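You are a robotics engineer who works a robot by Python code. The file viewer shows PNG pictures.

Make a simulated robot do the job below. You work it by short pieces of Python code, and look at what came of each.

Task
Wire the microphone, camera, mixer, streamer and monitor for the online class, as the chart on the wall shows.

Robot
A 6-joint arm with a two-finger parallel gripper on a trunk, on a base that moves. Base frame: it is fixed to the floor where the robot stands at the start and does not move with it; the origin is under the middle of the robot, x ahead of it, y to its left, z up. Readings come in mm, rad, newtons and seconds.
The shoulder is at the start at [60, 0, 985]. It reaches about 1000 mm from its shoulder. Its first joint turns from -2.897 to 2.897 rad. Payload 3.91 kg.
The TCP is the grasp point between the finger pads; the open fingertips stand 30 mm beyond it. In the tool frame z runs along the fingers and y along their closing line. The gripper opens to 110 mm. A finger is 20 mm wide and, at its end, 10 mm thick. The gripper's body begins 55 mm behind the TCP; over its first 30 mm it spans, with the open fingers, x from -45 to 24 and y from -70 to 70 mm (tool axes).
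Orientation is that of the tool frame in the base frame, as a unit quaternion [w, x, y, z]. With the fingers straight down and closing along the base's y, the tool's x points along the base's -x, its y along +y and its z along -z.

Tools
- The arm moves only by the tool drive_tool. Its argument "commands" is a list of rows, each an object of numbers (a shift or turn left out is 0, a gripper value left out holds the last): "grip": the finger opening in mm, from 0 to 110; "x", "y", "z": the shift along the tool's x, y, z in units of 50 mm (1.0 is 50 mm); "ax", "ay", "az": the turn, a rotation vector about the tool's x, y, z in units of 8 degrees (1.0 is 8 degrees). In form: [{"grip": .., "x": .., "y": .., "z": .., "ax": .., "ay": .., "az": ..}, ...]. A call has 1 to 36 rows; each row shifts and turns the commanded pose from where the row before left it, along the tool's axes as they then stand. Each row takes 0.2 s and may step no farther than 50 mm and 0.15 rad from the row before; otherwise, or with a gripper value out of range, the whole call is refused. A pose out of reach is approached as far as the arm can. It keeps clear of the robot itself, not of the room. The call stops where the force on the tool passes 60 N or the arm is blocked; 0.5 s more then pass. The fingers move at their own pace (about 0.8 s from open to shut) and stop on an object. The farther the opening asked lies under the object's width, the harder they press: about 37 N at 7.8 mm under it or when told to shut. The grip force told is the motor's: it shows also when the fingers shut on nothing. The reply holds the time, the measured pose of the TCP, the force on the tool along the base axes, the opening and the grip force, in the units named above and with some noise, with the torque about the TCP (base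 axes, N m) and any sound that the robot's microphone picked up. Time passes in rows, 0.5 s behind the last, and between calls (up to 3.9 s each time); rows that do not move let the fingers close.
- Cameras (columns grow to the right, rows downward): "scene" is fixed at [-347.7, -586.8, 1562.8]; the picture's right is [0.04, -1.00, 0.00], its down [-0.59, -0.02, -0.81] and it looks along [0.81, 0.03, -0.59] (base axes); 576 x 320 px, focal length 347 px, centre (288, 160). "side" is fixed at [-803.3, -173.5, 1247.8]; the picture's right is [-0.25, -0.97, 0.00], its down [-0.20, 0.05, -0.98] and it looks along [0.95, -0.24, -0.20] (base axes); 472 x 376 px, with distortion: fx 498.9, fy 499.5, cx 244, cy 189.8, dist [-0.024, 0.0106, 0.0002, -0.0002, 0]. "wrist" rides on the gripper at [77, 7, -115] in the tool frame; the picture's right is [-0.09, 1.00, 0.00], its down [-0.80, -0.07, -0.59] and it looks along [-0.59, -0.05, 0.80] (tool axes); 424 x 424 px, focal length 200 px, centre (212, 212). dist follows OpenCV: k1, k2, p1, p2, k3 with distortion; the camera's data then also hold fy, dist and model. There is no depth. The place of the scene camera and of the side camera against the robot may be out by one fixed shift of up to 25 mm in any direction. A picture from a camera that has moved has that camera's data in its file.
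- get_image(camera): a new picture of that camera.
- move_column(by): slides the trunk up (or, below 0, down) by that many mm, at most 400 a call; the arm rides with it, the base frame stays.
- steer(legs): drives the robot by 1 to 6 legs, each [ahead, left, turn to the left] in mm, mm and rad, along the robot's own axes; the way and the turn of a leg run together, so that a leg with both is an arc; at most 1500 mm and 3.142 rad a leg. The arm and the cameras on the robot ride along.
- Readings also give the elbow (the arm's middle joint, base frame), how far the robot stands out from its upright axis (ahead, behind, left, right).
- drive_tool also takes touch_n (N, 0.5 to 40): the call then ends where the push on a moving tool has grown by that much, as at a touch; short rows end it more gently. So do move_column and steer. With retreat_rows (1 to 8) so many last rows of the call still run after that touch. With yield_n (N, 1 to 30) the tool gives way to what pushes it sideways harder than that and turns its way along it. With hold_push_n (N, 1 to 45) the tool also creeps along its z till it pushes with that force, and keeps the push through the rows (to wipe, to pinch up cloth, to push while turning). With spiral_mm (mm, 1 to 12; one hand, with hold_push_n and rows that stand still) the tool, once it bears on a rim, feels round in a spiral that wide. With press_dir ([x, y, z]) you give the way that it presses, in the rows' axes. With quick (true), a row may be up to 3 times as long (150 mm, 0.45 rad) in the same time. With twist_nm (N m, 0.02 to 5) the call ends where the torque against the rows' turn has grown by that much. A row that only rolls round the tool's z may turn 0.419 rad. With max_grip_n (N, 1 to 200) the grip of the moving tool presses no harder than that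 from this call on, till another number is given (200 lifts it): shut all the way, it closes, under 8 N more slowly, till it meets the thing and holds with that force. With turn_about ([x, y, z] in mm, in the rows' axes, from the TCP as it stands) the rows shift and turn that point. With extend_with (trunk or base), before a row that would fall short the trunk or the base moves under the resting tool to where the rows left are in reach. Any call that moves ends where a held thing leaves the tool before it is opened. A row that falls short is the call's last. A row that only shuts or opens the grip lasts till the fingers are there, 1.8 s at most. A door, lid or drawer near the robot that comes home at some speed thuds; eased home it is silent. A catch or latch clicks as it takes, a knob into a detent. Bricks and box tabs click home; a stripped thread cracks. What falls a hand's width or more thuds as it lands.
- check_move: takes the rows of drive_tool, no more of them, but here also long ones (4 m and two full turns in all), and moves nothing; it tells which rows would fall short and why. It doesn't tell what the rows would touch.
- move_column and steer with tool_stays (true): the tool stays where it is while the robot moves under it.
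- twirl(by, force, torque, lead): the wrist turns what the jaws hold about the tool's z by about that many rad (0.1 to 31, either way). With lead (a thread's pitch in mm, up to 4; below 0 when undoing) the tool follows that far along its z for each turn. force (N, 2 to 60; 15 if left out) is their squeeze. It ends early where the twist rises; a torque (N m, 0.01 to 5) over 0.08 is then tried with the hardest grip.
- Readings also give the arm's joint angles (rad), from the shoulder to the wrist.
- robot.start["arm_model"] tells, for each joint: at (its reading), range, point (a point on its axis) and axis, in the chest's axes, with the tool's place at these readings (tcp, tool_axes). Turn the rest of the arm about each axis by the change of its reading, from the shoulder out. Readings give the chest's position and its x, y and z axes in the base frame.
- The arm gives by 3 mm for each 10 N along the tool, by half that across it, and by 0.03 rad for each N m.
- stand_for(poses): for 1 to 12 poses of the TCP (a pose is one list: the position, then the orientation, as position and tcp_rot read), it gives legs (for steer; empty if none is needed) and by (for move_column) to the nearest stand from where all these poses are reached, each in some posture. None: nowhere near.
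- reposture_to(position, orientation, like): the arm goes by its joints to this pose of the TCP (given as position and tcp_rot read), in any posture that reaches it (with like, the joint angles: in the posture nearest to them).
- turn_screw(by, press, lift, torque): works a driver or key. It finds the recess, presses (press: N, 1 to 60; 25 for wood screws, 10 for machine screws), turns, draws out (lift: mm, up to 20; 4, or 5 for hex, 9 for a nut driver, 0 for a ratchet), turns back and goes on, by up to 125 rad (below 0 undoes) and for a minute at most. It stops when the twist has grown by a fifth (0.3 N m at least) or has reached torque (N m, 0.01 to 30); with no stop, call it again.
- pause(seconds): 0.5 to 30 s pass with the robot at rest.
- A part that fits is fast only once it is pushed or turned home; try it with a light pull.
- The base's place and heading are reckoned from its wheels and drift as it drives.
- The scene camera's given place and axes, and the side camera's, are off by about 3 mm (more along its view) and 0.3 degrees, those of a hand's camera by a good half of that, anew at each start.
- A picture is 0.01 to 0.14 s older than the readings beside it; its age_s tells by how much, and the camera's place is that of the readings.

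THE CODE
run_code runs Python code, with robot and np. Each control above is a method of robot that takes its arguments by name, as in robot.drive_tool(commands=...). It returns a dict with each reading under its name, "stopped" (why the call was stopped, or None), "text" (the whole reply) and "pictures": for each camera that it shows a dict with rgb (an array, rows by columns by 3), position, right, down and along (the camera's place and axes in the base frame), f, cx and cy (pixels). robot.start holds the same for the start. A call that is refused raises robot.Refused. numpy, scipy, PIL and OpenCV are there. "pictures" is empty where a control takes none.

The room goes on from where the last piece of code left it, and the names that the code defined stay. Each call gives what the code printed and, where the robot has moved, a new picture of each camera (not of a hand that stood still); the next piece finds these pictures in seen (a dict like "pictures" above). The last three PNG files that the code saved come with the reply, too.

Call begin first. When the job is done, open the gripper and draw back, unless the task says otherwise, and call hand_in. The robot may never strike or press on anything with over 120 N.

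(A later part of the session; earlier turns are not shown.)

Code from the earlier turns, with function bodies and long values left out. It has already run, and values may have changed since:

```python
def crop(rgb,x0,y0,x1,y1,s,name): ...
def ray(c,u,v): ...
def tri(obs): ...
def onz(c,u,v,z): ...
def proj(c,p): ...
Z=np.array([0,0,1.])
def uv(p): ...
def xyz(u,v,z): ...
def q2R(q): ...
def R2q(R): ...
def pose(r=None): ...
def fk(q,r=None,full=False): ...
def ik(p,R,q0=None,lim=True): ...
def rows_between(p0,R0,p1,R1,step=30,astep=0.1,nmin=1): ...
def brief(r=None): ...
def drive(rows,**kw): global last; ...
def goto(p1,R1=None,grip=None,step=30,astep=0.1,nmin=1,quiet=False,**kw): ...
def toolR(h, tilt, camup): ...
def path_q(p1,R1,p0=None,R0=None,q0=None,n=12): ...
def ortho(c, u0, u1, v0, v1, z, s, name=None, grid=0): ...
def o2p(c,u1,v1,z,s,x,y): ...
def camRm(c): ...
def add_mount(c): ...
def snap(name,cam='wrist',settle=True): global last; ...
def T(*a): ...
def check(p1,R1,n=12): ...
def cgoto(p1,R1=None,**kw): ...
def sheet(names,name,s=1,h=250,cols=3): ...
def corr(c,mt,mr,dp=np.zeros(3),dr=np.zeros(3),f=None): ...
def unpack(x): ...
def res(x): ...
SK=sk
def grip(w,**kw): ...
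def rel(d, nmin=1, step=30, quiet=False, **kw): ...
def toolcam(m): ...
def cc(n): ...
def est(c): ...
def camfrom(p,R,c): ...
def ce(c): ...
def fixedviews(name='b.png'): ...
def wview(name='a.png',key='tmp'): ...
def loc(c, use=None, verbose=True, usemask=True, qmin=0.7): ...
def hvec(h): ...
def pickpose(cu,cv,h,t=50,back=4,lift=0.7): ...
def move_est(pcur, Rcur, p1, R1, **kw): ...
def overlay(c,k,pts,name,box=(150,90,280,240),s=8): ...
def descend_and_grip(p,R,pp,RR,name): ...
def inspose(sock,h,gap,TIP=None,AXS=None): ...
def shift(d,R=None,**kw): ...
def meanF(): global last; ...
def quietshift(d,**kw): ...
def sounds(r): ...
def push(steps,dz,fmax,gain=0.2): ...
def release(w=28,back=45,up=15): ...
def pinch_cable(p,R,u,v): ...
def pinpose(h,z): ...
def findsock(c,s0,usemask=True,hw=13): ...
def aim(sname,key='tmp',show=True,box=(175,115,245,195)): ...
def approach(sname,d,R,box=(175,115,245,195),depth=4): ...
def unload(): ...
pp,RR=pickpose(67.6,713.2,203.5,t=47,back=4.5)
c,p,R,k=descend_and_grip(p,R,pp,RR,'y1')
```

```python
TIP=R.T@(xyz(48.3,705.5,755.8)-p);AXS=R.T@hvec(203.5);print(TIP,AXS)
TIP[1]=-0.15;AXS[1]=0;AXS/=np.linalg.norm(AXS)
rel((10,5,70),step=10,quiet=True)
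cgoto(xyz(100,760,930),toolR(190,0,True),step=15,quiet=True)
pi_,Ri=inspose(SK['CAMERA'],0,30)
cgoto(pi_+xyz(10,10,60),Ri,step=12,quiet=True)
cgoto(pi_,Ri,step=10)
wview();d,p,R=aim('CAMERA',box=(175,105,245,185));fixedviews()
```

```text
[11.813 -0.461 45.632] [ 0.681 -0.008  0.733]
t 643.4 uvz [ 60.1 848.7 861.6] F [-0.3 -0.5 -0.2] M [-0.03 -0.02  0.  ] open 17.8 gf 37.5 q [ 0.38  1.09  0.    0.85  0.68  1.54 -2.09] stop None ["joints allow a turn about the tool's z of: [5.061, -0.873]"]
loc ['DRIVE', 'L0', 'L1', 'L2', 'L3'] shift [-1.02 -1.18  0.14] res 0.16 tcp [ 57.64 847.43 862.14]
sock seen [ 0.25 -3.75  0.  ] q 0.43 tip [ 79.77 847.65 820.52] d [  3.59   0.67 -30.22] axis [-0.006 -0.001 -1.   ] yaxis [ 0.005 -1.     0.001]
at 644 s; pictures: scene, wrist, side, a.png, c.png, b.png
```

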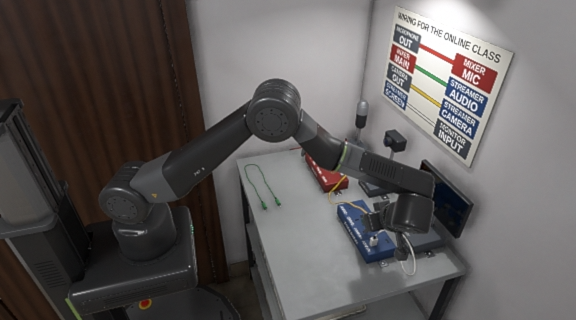

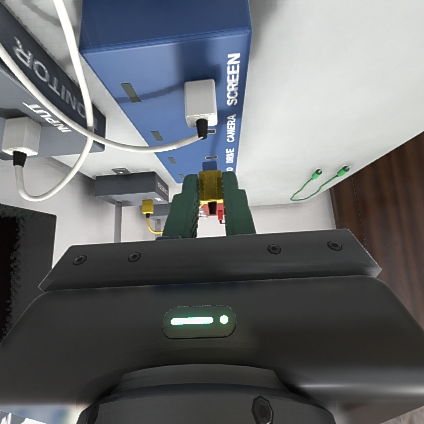

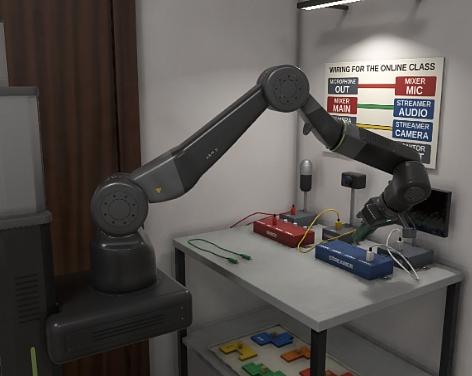

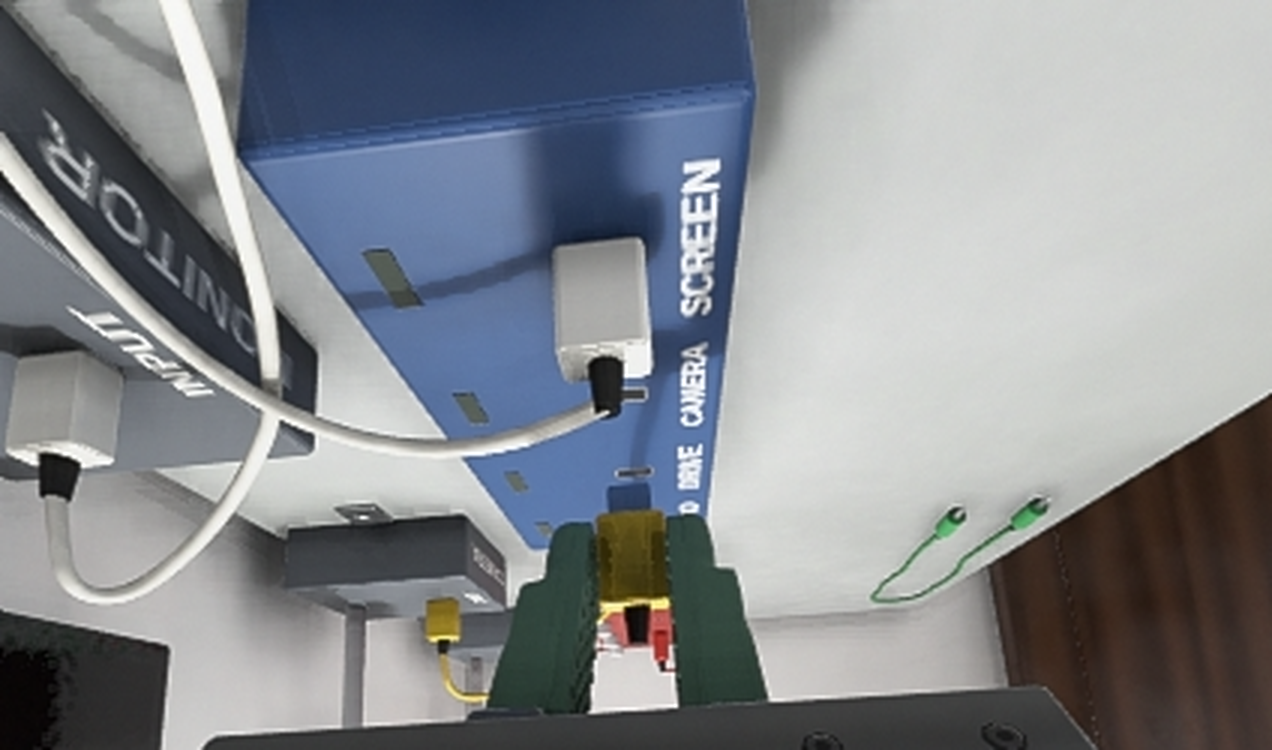

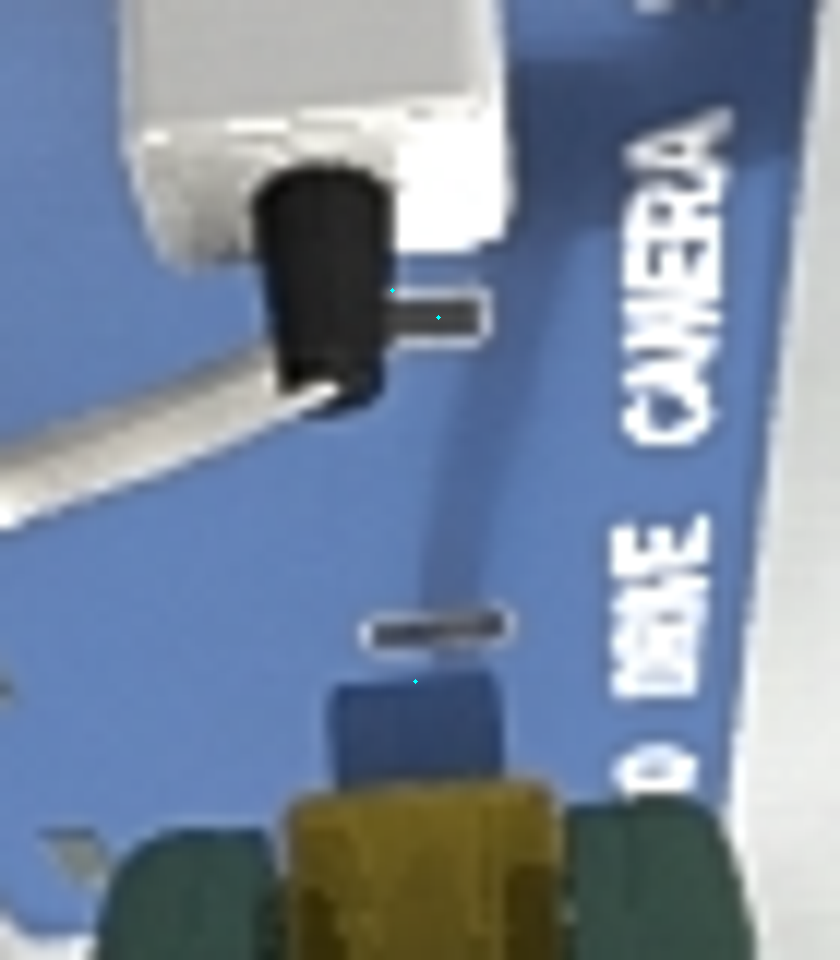

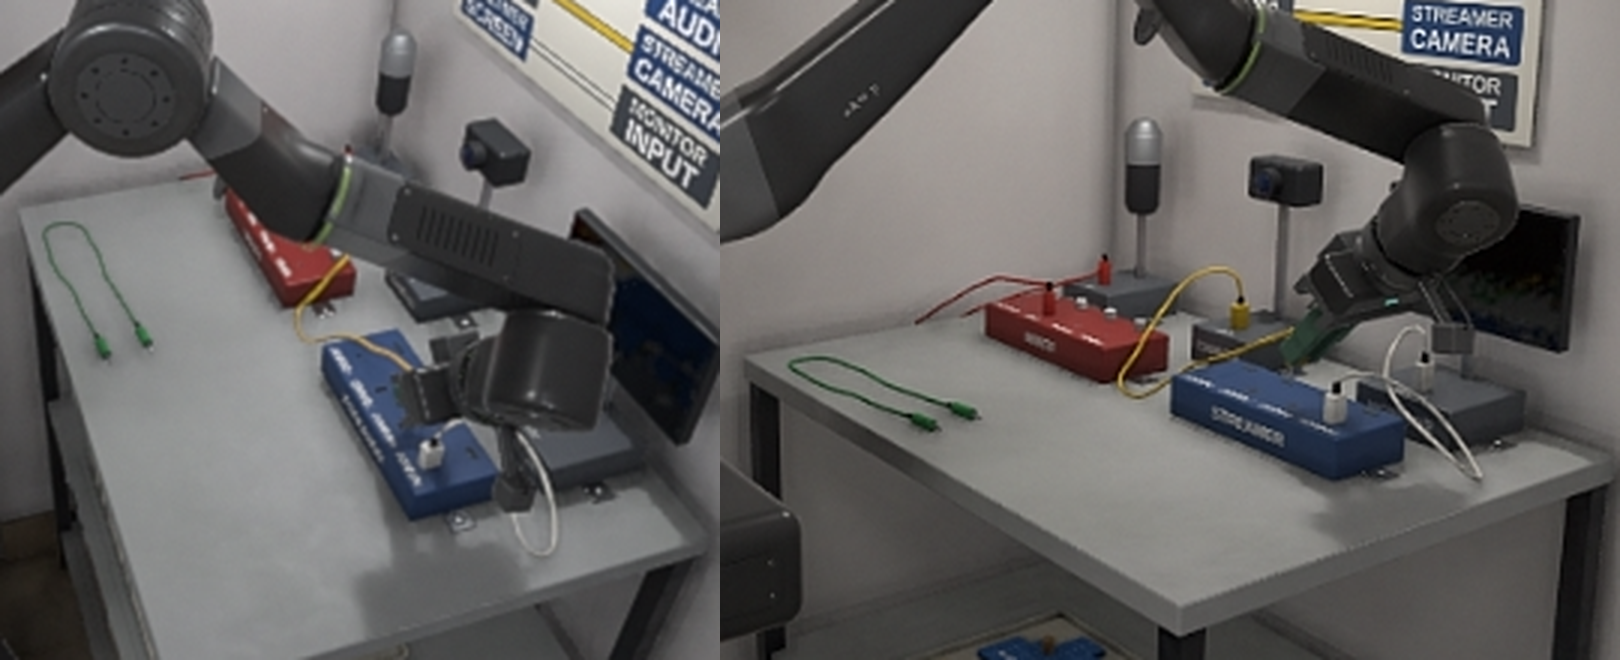

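```python
d,p,R=approach('CAMERA',d,R)
p,R=pose();print(uv(p+R@TIP))
if uv(p+R@TIP)[2]<789.3 and d[2]>1.5: push(9,2,15)
d,p,R=aim('CAMERA',show=False)
```

```text
t 645.7 uvz [ 63.4 849.  840.9] F [ 0.1 -1.2 -0.9] M [0.   0.03 0.  ] open 17.8 gf 37.1 q [ 0.37  1.12  0.    0.86  0.68  1.51 -2.11] stop None ["joints allow a turn about the tool's z of: [5.061, -0.873]"]
loc ['L0', 'L1'] shift [-0.8  -0.6  -0.22] res 0.17 tcp [ 62.92 847.75 841.03]
sock seen [-0.58 -4.75  0.  ] q 0.39 tip [ 85.06 847.93 799.42] d [-1.7   0.39 -9.12] axis [-0.006 -0.002 -1.   ] yaxis [ 0.004 -1.     0.002]
t 646.8 uvz [ 63.7 849.3 835.6] F [-0.6 -0.4 -1.1] M [-0.05  0.02  0.04] open 17.8 gf 36.6 q [ 0.38  1.12  0.    0.86  0.68  1.5  -2.12] stop None ["joints allow a turn about the tool's z of: [5.061, -0.873]"]
loc ['L0', 'L1', 'L2'] shift [-0.99 -1.49  0.19] res 1.37 tcp [ 61.72 847.48 836.04]
sock seen [ 1.   -4.75  0.  ] q 0.43 tip [ 83.86 847.75 794.43] d [-0.49  0.57 -4.13] axis [-0.006 -0.    -1.   ] yaxis [ 0.006 -1.     0.   ]
t 647.9 uvz [ 62.  851.8 837.5] F [ 0.2  1.2 -0.4] M [ 0.06 -0.02 -0.02] open 17.8 gf 36.4 q [ 0.38  1.13  0.    0.85  0.68  1.51 -2.12] stop None ["joints allow a turn about the tool's z of: [5.061, -0.873]"]
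t 650.0 uvz [ 62.5 849.6 830. ] F [ 1.6 -0.9  2.1] M [0.02 0.12 0.01] open 17.8 gf 37.1 q [ 0.38  1.14  0.    0.85  0.69  1.51 -2.12] stop None ["joints allow a turn about the tool's z of: [5.061, -0.873]"]
[ 1.715 -0.537  2.69 ]
loc ['L0', 'L1', 'L2'] shift [-1.4  -1.19  0.32] res 0.1 tcp [ 60.82 848.68 829.89]
sock seen [1.67 0.75 0.  ] q 0.35 tip [ 83.29 848.86 788.45] d [ 0.08 -0.54  1.85] axis [ 0.002 -0.002 -1.   ] yaxis [ 0.005 -1.     0.002]
[ 84.907 849.825 788.462]
0 tip [ 83.9 850.  787.5] F [ 2.  -0.7  5.5] M [0.   0.22 0.03] [] None
1 tip [ 83.9 850.3 786.8] F [ 0.4 -0.9  7.7] M [0.04 0.18 0.04] [] None
2 tip [ 84.3 850.3 785.8] F [ 0.8 -1.6 10.6] M [0.05 0.27 0.04] [] None
3 tip [ 85.5 849.3 782.9] F [ 0.7 -1.1  8. ] M [0.02 0.21 0.04] [] None
4 tip [ 84.7 849.1 782.1] F [ 0.6 -1.  10.7] M [0.06 0.29 0.04] ['heard: snap'] None
5 tip [ 84.7 849.2 782.1] F [ 2.3  1.7 17.4] M [ 0.09  0.43 -0.05] [] None
loc ['L0', 'L1', 'L2'] shift [-0.97 -0.54 -0.43] res 0.16 tcp [ 60.48 847.89 822.64]
sock seen [-0.08 -9.08  0.  ] q 0.53 tip [ 83.35 848.27 781.43] d [0.02 0.06 8.87] axis [ 0.011  0.002 -1.   ] yaxis [ 0.007 -1.    -0.002]
at 664 s; pictures: scene, wrist, side, c.png
```

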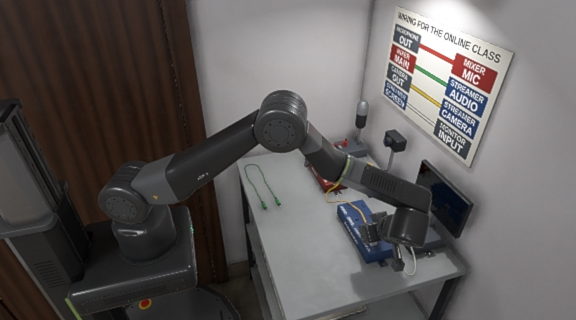

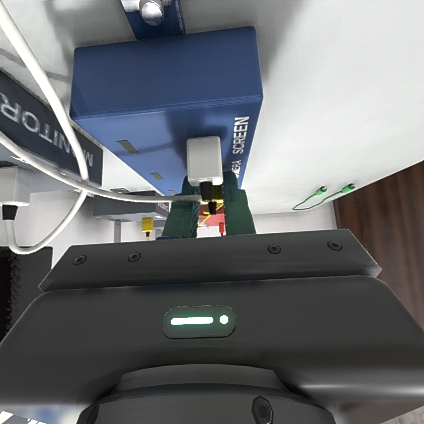

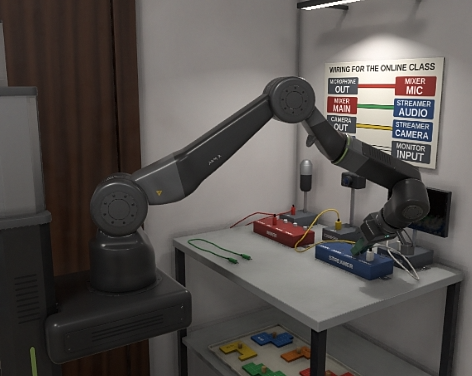

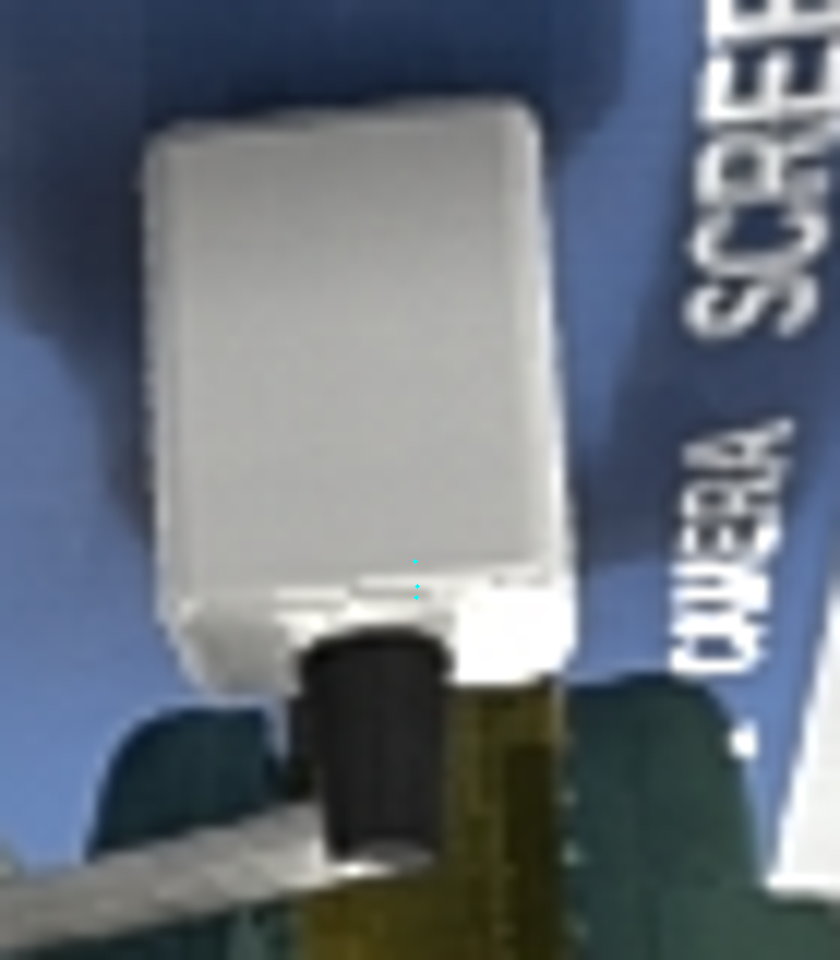

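```python
release(w=32,back=50,up=25)
cgoto(xyz(100,800,950),toolR(50,15,False),step=20,quiet=True)
cgoto(xyz(230,880,950),toolR(90,0,False),step=20,grip=100)
c=wview('a.png','ov1');p,R,k1=loc(c)
cgoto(xyz(150,870,950),toolR(90,0,False),step=20)
c=wview('c.png','ov2');p,R,k2=loc(c)
ortho(k1,60,400,760,1000,792,3.6,'b.png',20);
```

```text
unloaded [-0.2  2.   3.9]
t 669.8 uvz [ 28.3 849.7 883.7] F [0.2 0.9 0.2] M [ 0.01  0.01 -0.03] open 31.7 gf 0.0 q [ 0.42  1.09  0.    0.78  0.66  1.62 -2.08] stop None ["joints allow a turn about the tool's z of: [5.061, -0.873]"]
t 674.2 uvz [229.5 879.3 946.3] F [0.9 0.3 0.1] M [-0.03  0.03  0.02] open 100.3 gf 0.1 q [-0.13  0.86  0.    1.01  0.    1.28  0.13] stop None ["joints allow a turn about the tool's z of: [2.793, -3.142]"]
loc ['DRIVE', 'AUDIO', 'MAIN', 'L3'] shift [-1.38 -0.48 -0.35] res 0.19 tcp [228.14 878.78 945.79]
t 676.0 uvz [150.9 870.9 950.6] F [-0.4 -0.2  0.7] M [ 0.02 -0.03  0.01] open 100.3 gf 0.0 q [-0.    0.84  0.    1.03  0.    1.28 -0.  ] stop None ["joints allow a turn about the tool's z of: [2.967, -2.967]"]
loc ['DRIVE', 'L2', 'L3'] shift [-0.86 -0.68  0.19] res 0.16 tcp [148.3  869.22 950.88]
at 676 s; pictures: scene, wrist, side, a.png, c.png, b.png
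```

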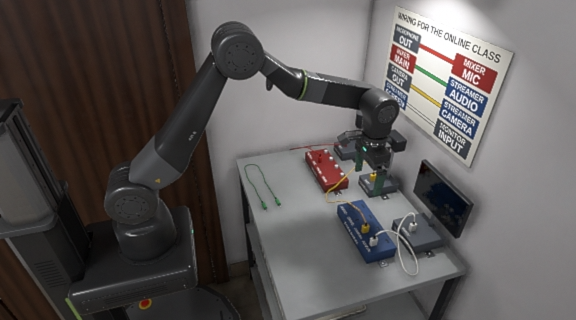

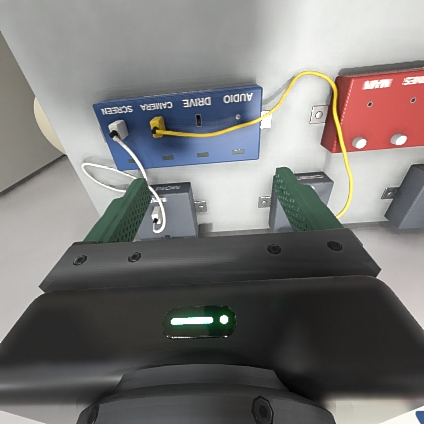

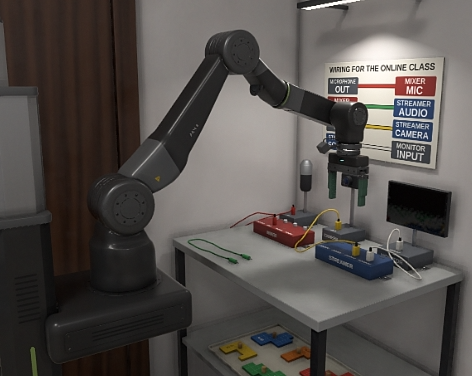

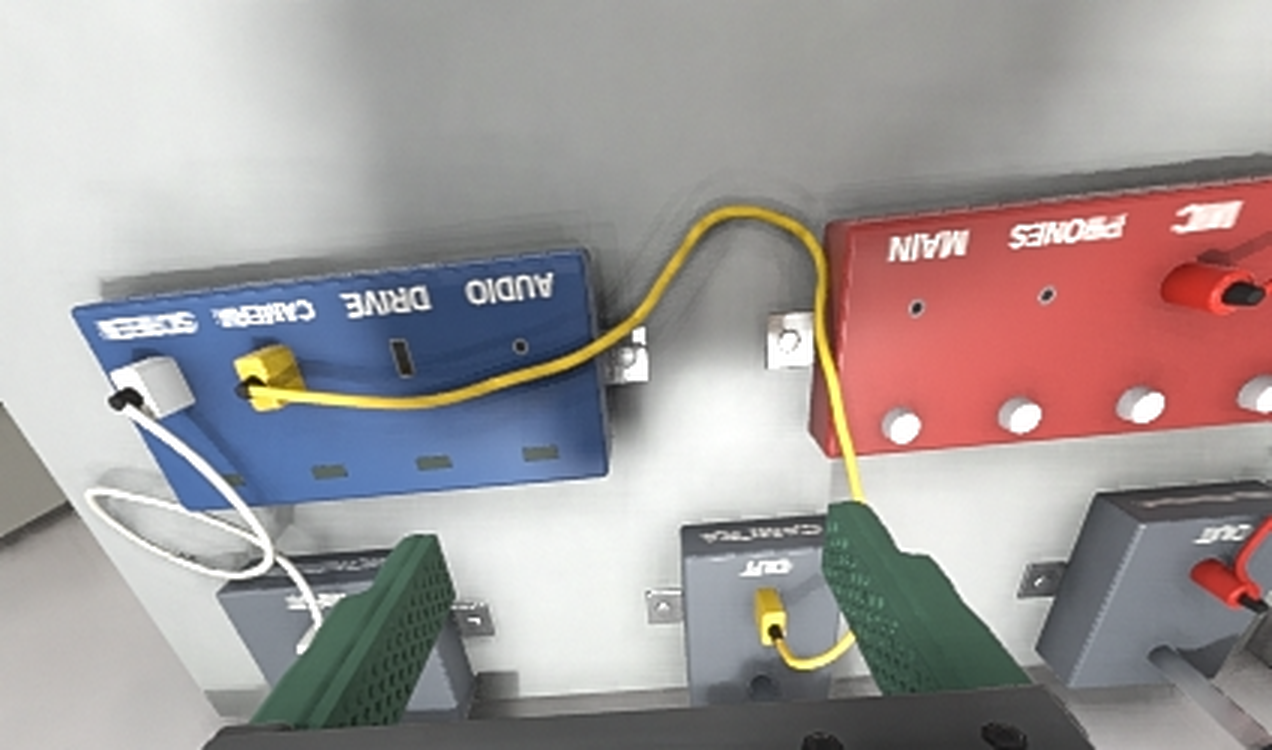

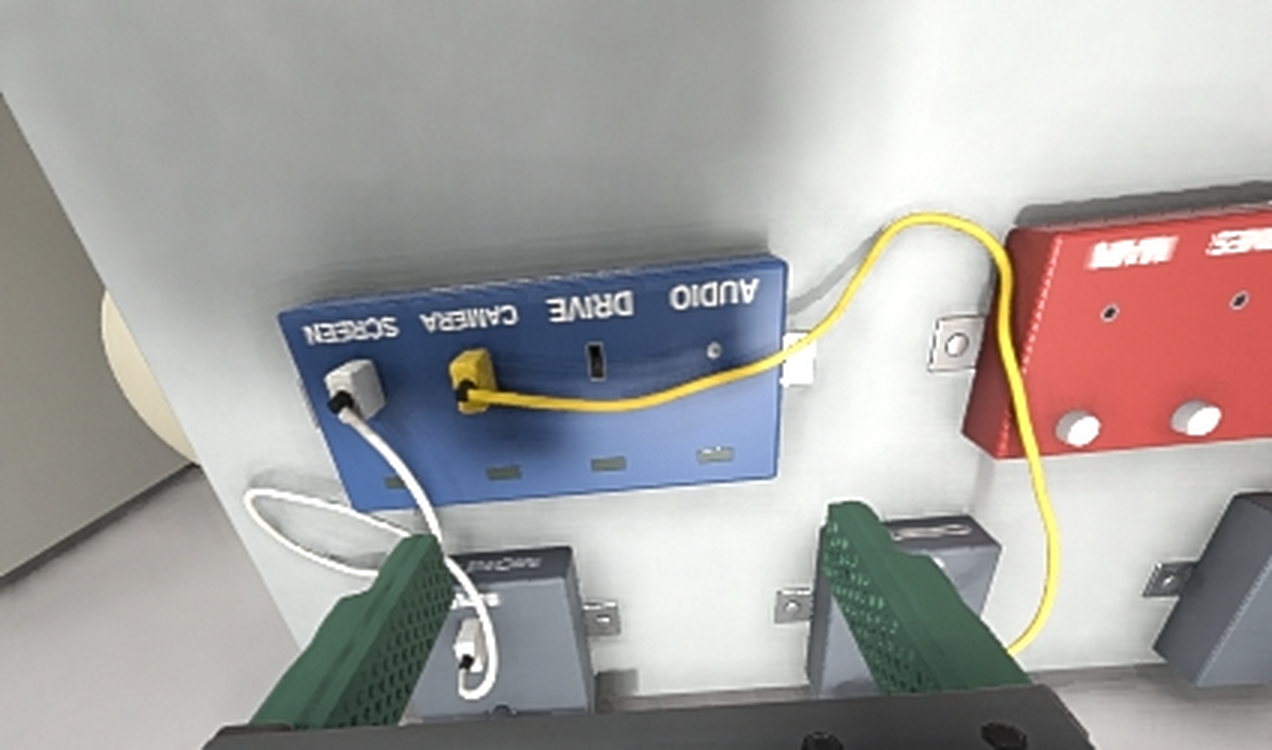

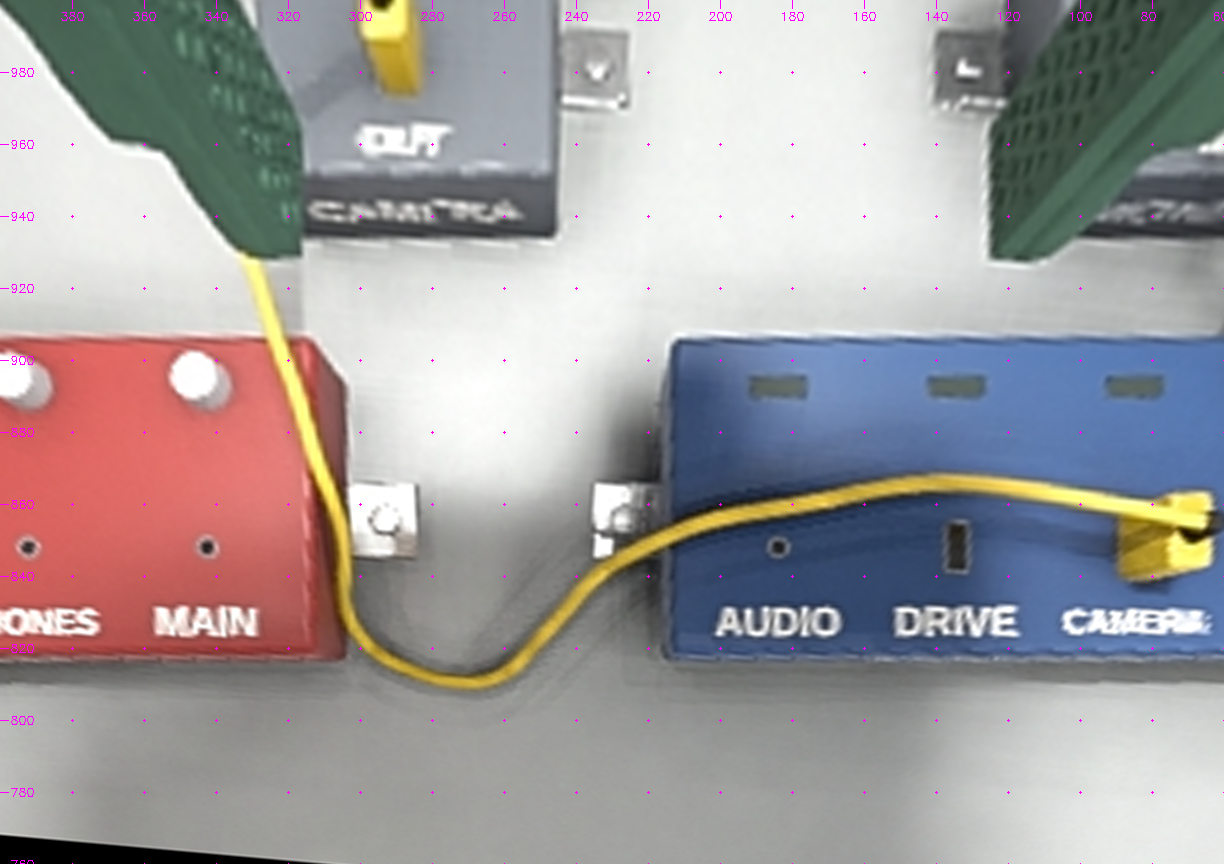

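```python
cgoto(xyz(192,832,870),toolR(90,0,False),step=20,grip=1,quiet=True)
c=snap('n1');p,R,k=loc(c)
move_est(p,R,xyz(192,832,823.5),R,step=8,touch_n=3)
rel((0,46,0),step=4,touch_n=3)
rel((0,-15,0),step=6,quiet=True)
rel((0,0,80),step=15,quiet=True);grip(60)
c=wview('a.png','n2');fixedviews()
```

```text
loc ['DRIVE', 'MAIN', 'PHONES', 'L2'] shift [-0.88 -0.63 -0.79] res 0.09 tcp [190.55 831.44 870.41]
t 680.9 uvz [193.6 832.7 824.4] F [ 0.5 -0.   0.3] M [0.02 0.02 0.01] open 0.0 gf 28.4 q [-0.08  0.92  0.    1.28  0.    0.93  0.07] stop None ["joints allow a turn about the tool's z of: [2.793, -2.967]"]
t 683.8 uvz [191.4 876.  824.1] F [-0.1 -0.6  0.1] M [ 0.01 -0.04  0.01] open 0.0 gf 28.3 q [-0.07  1.    0.    1.11  0.    1.03  0.06] stop None ["joints allow a turn about the tool's z of: [2.793, -2.967]"]
at 688 s; pictures: scene, wrist, side, a.png, b.png
```

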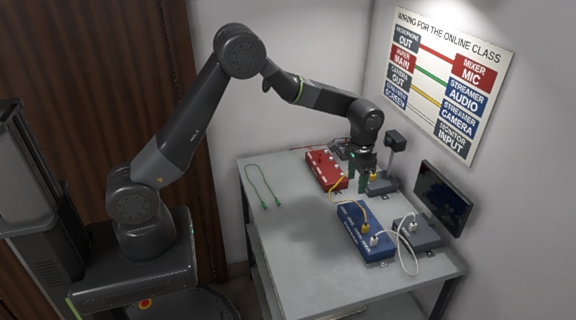

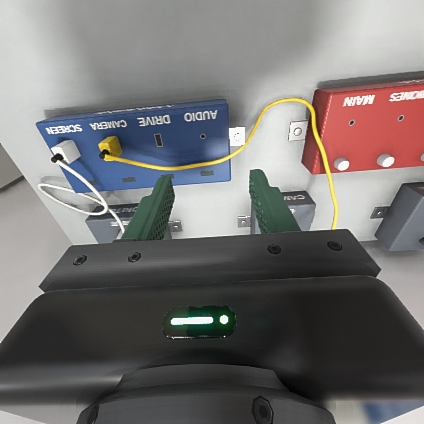

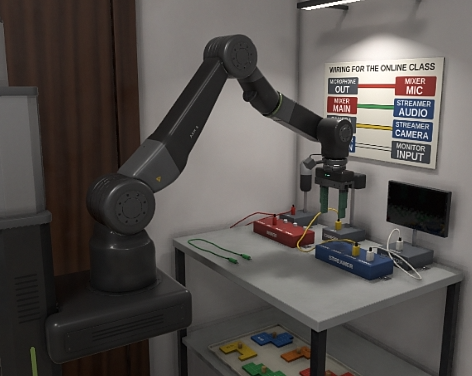

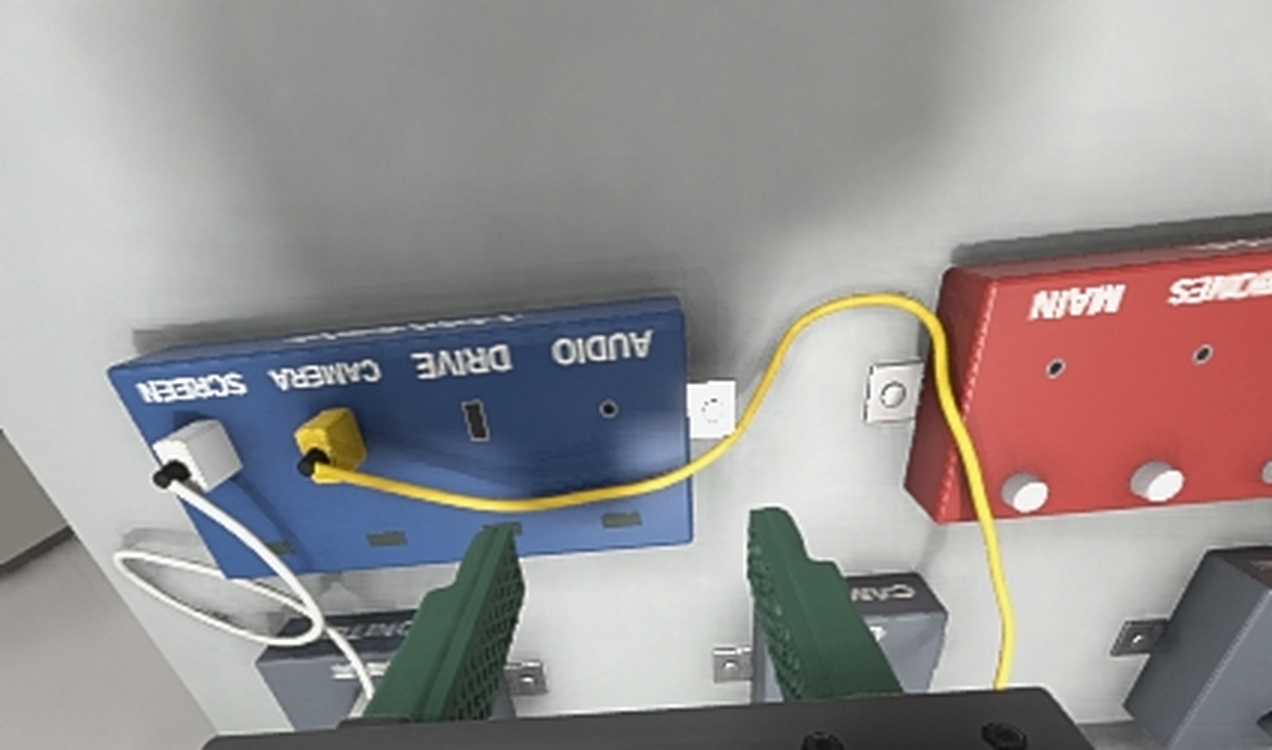

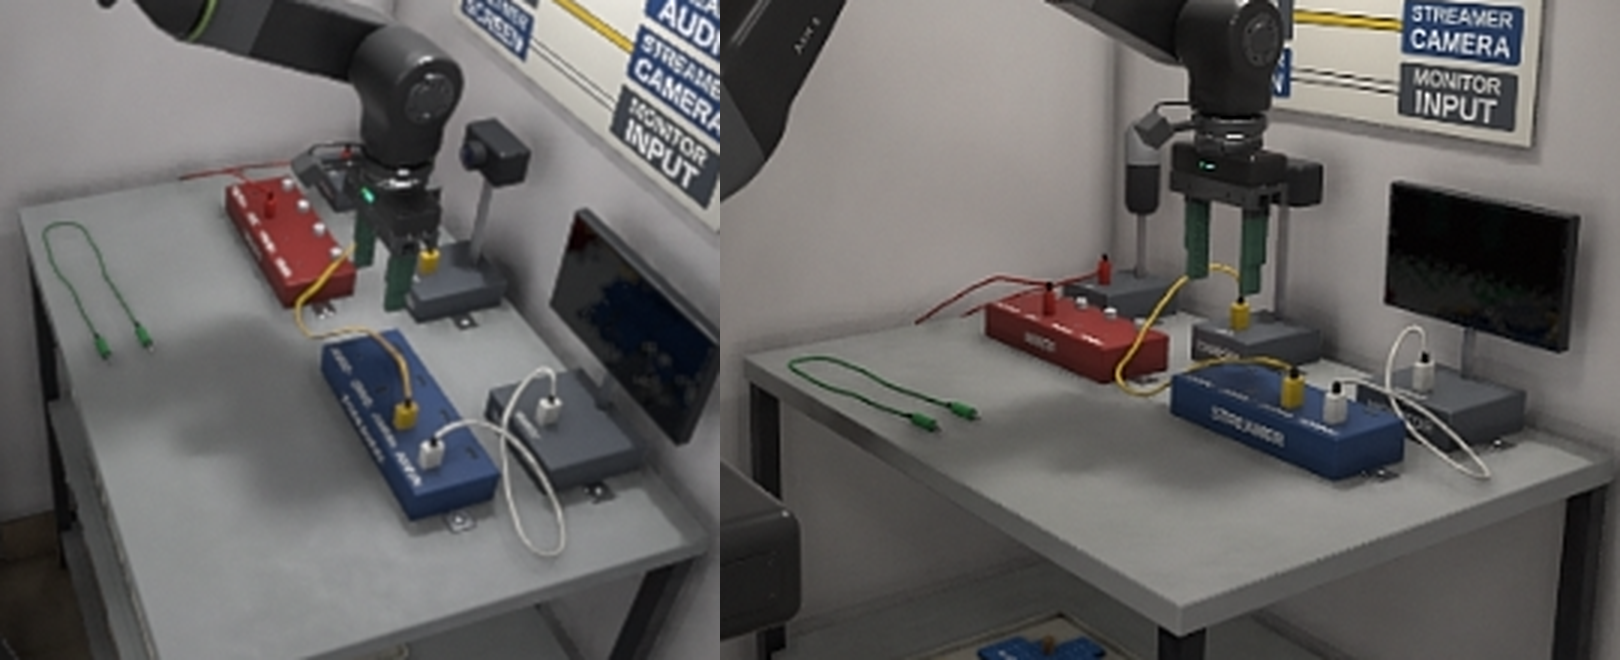

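```python
cgoto(xyz(280,700,900),toolR(40,0,False),step=25,quiet=True)
cgoto(xyz(335,610,860),toolR(175,15,True),step=25,quiet=True,grip=28)
pp,RR=pickpose(310,604,174.5,t=50,back=4);print(check(pp+25*Z,RR));print(uv(fk(path_q(pp,RR)[-1],full=True)[2]).round())
cgoto(pp+25*Z,RR,step=12)
c=wview('a.png','g1a');p,R,k=loc(c)
ortho(k,265,365,575,670,756.3,12,'b.png',10);
```

```text
(np.True_, 0.06, array([-0.8 ,  0.94,  0.  ,  1.88, -0.72,  1.1 , -0.28]), 'maxu', np.float64(487.0), 'maxv', np.float64(607.0), 'minz', np.float64(890.0))
[[ 218.  252.  805.]
 [ 219.  252.  985.]
 [ 296.  329. 1054.]
 [ 457.  489. 1258.]
 [ 444.  477. 1134.]
 [ 487.  587.  910.]
 [ 433.  592.  865.]]
t 694.6 uvz [331.  602.9 802.8] F [0.4 0.2 0.6] M [ 0.   -0.01  0.06] open 28.4 gf 0.2 q [-0.8   0.94  0.    1.88 -0.73  1.1  -0.27] stop None ["joints allow a turn about the tool's z of: [3.142, -2.618]"]
loc [] shift [0. 0. 0.] res None tcp [330.45 602.57 802.62]
at 695 s; pictures: scene, wrist, side, a.png, b.png
```

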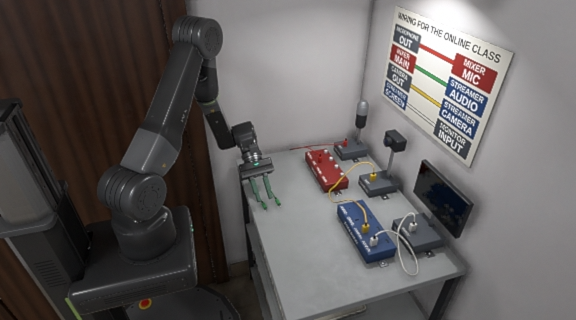

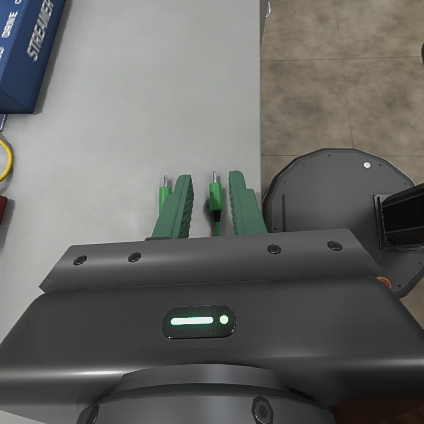

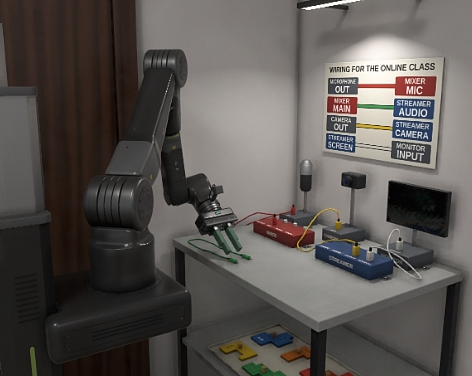

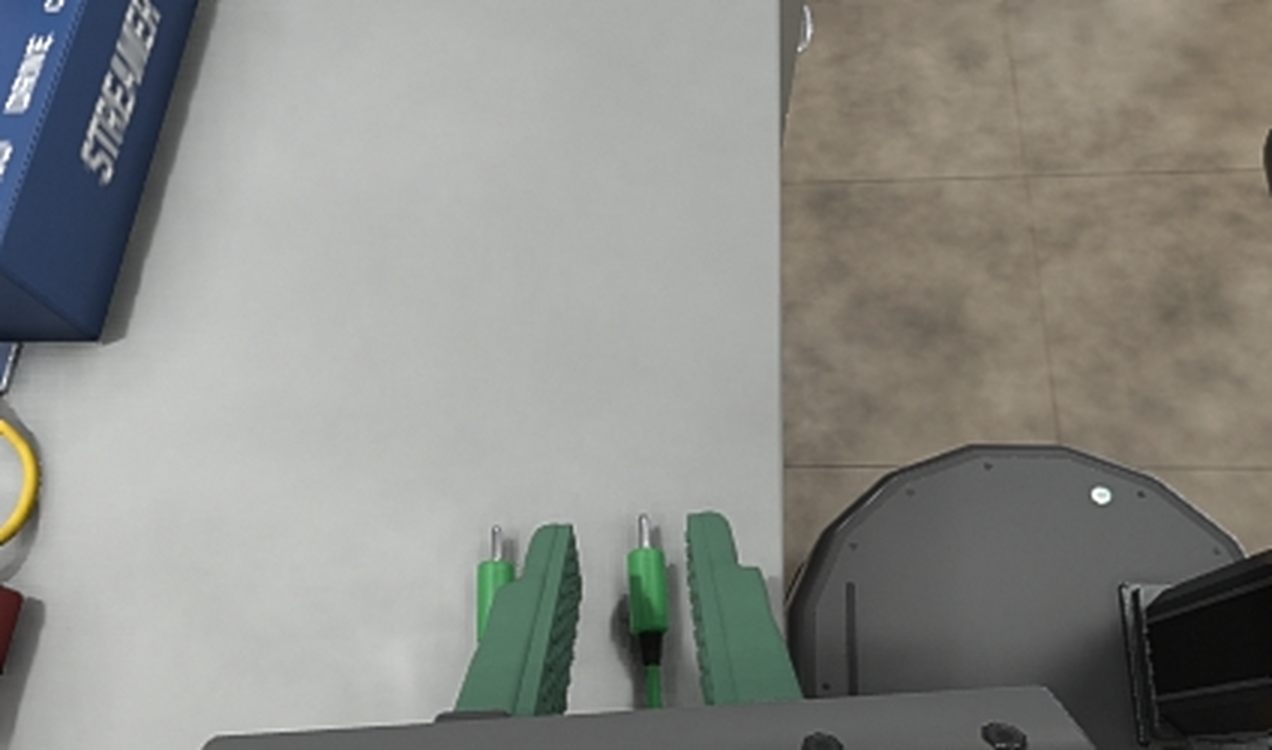

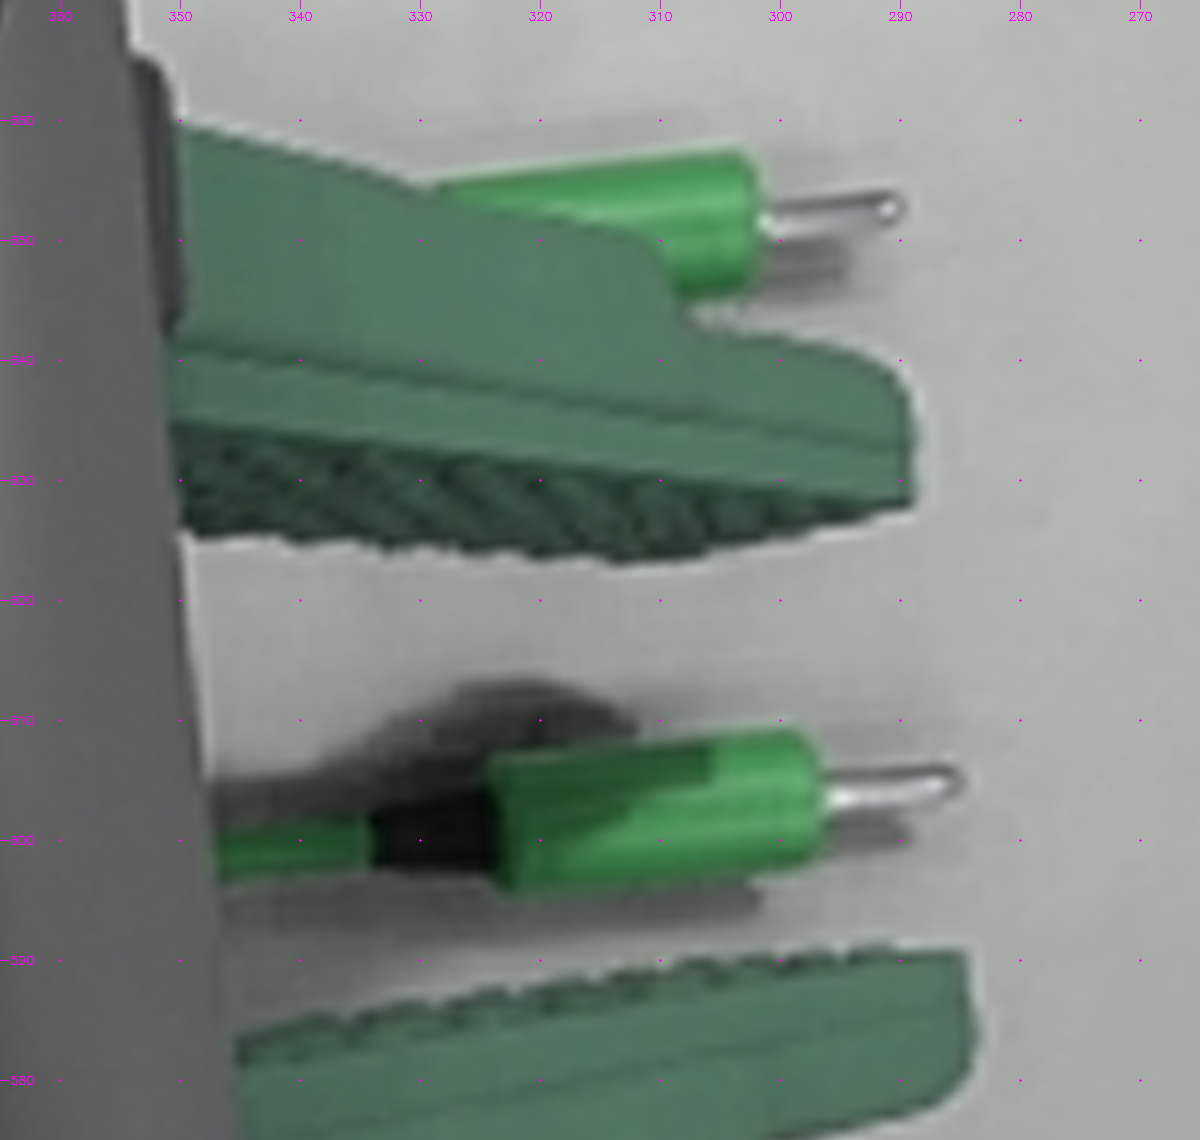

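```python
pp,RR=pickpose(310.3,602.3,173.7,t=50,back=4); c,p,R,k=descend_and_grip(p,R,pp,RR,'g1'); ortho(k,265,365,575,635,756.3,12,'b.png',10)
wview('a.png','g1_g')
```

```text
t 695.9 uvz [330.7 601.1 782. ] F [0.6 0.6 0.5] M [ 0.01 -0.01  0.05] open 28.4 gf 0.1 q [-0.8   0.99  0.    1.88 -0.74  1.06 -0.23] stop None ["joints allow a turn about the tool's z of: [3.142, -2.618]"]
t 699.1 uvz [330.9 598.8 777.5] F [-0.4 -0.2  3.9] M [ 0.06 -0.02 -0.01] open 28.4 gf 0.2 q [-0.8   1.    0.    1.88 -0.75  1.05 -0.22] stop stopped in row 13: the force on the tool changed by as much as was asked; the commanded pose now lies on the row's line, as far along as the tool got ["joints allow a turn about the tool's z of: [3.142, -2.793]", "stopped in row 13: the force on the tool changed by as much as was asked; the commanded pose now lies on the row's line, as far along as the tool got"]
loc [] shift [0. 0. 0.] res None tcp [329.69 598.33 776.17]
loc [] shift [0. 0. 0.] res None tcp [329.95 598.35 777.45]
t 701.3 uvz [331.7 598.  778.9] F [ 1.  -0.8  2. ] M [ 0.01 -0.02  0.  ] open 10.3 gf 37.2 q [-0.81  1.    0.    1.88 -0.74  1.06 -0.23] stop None ['mean force: [-0.25, 0.03, 0.67]', "joints allow a turn about the tool's z of: [3.142, -2.793]"]
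loc [] shift [0. 0. 0.] res None tcp [331.05 598.96 777.77]
at 702 s; pictures: scene, wrist, side, b.png, a.png
```

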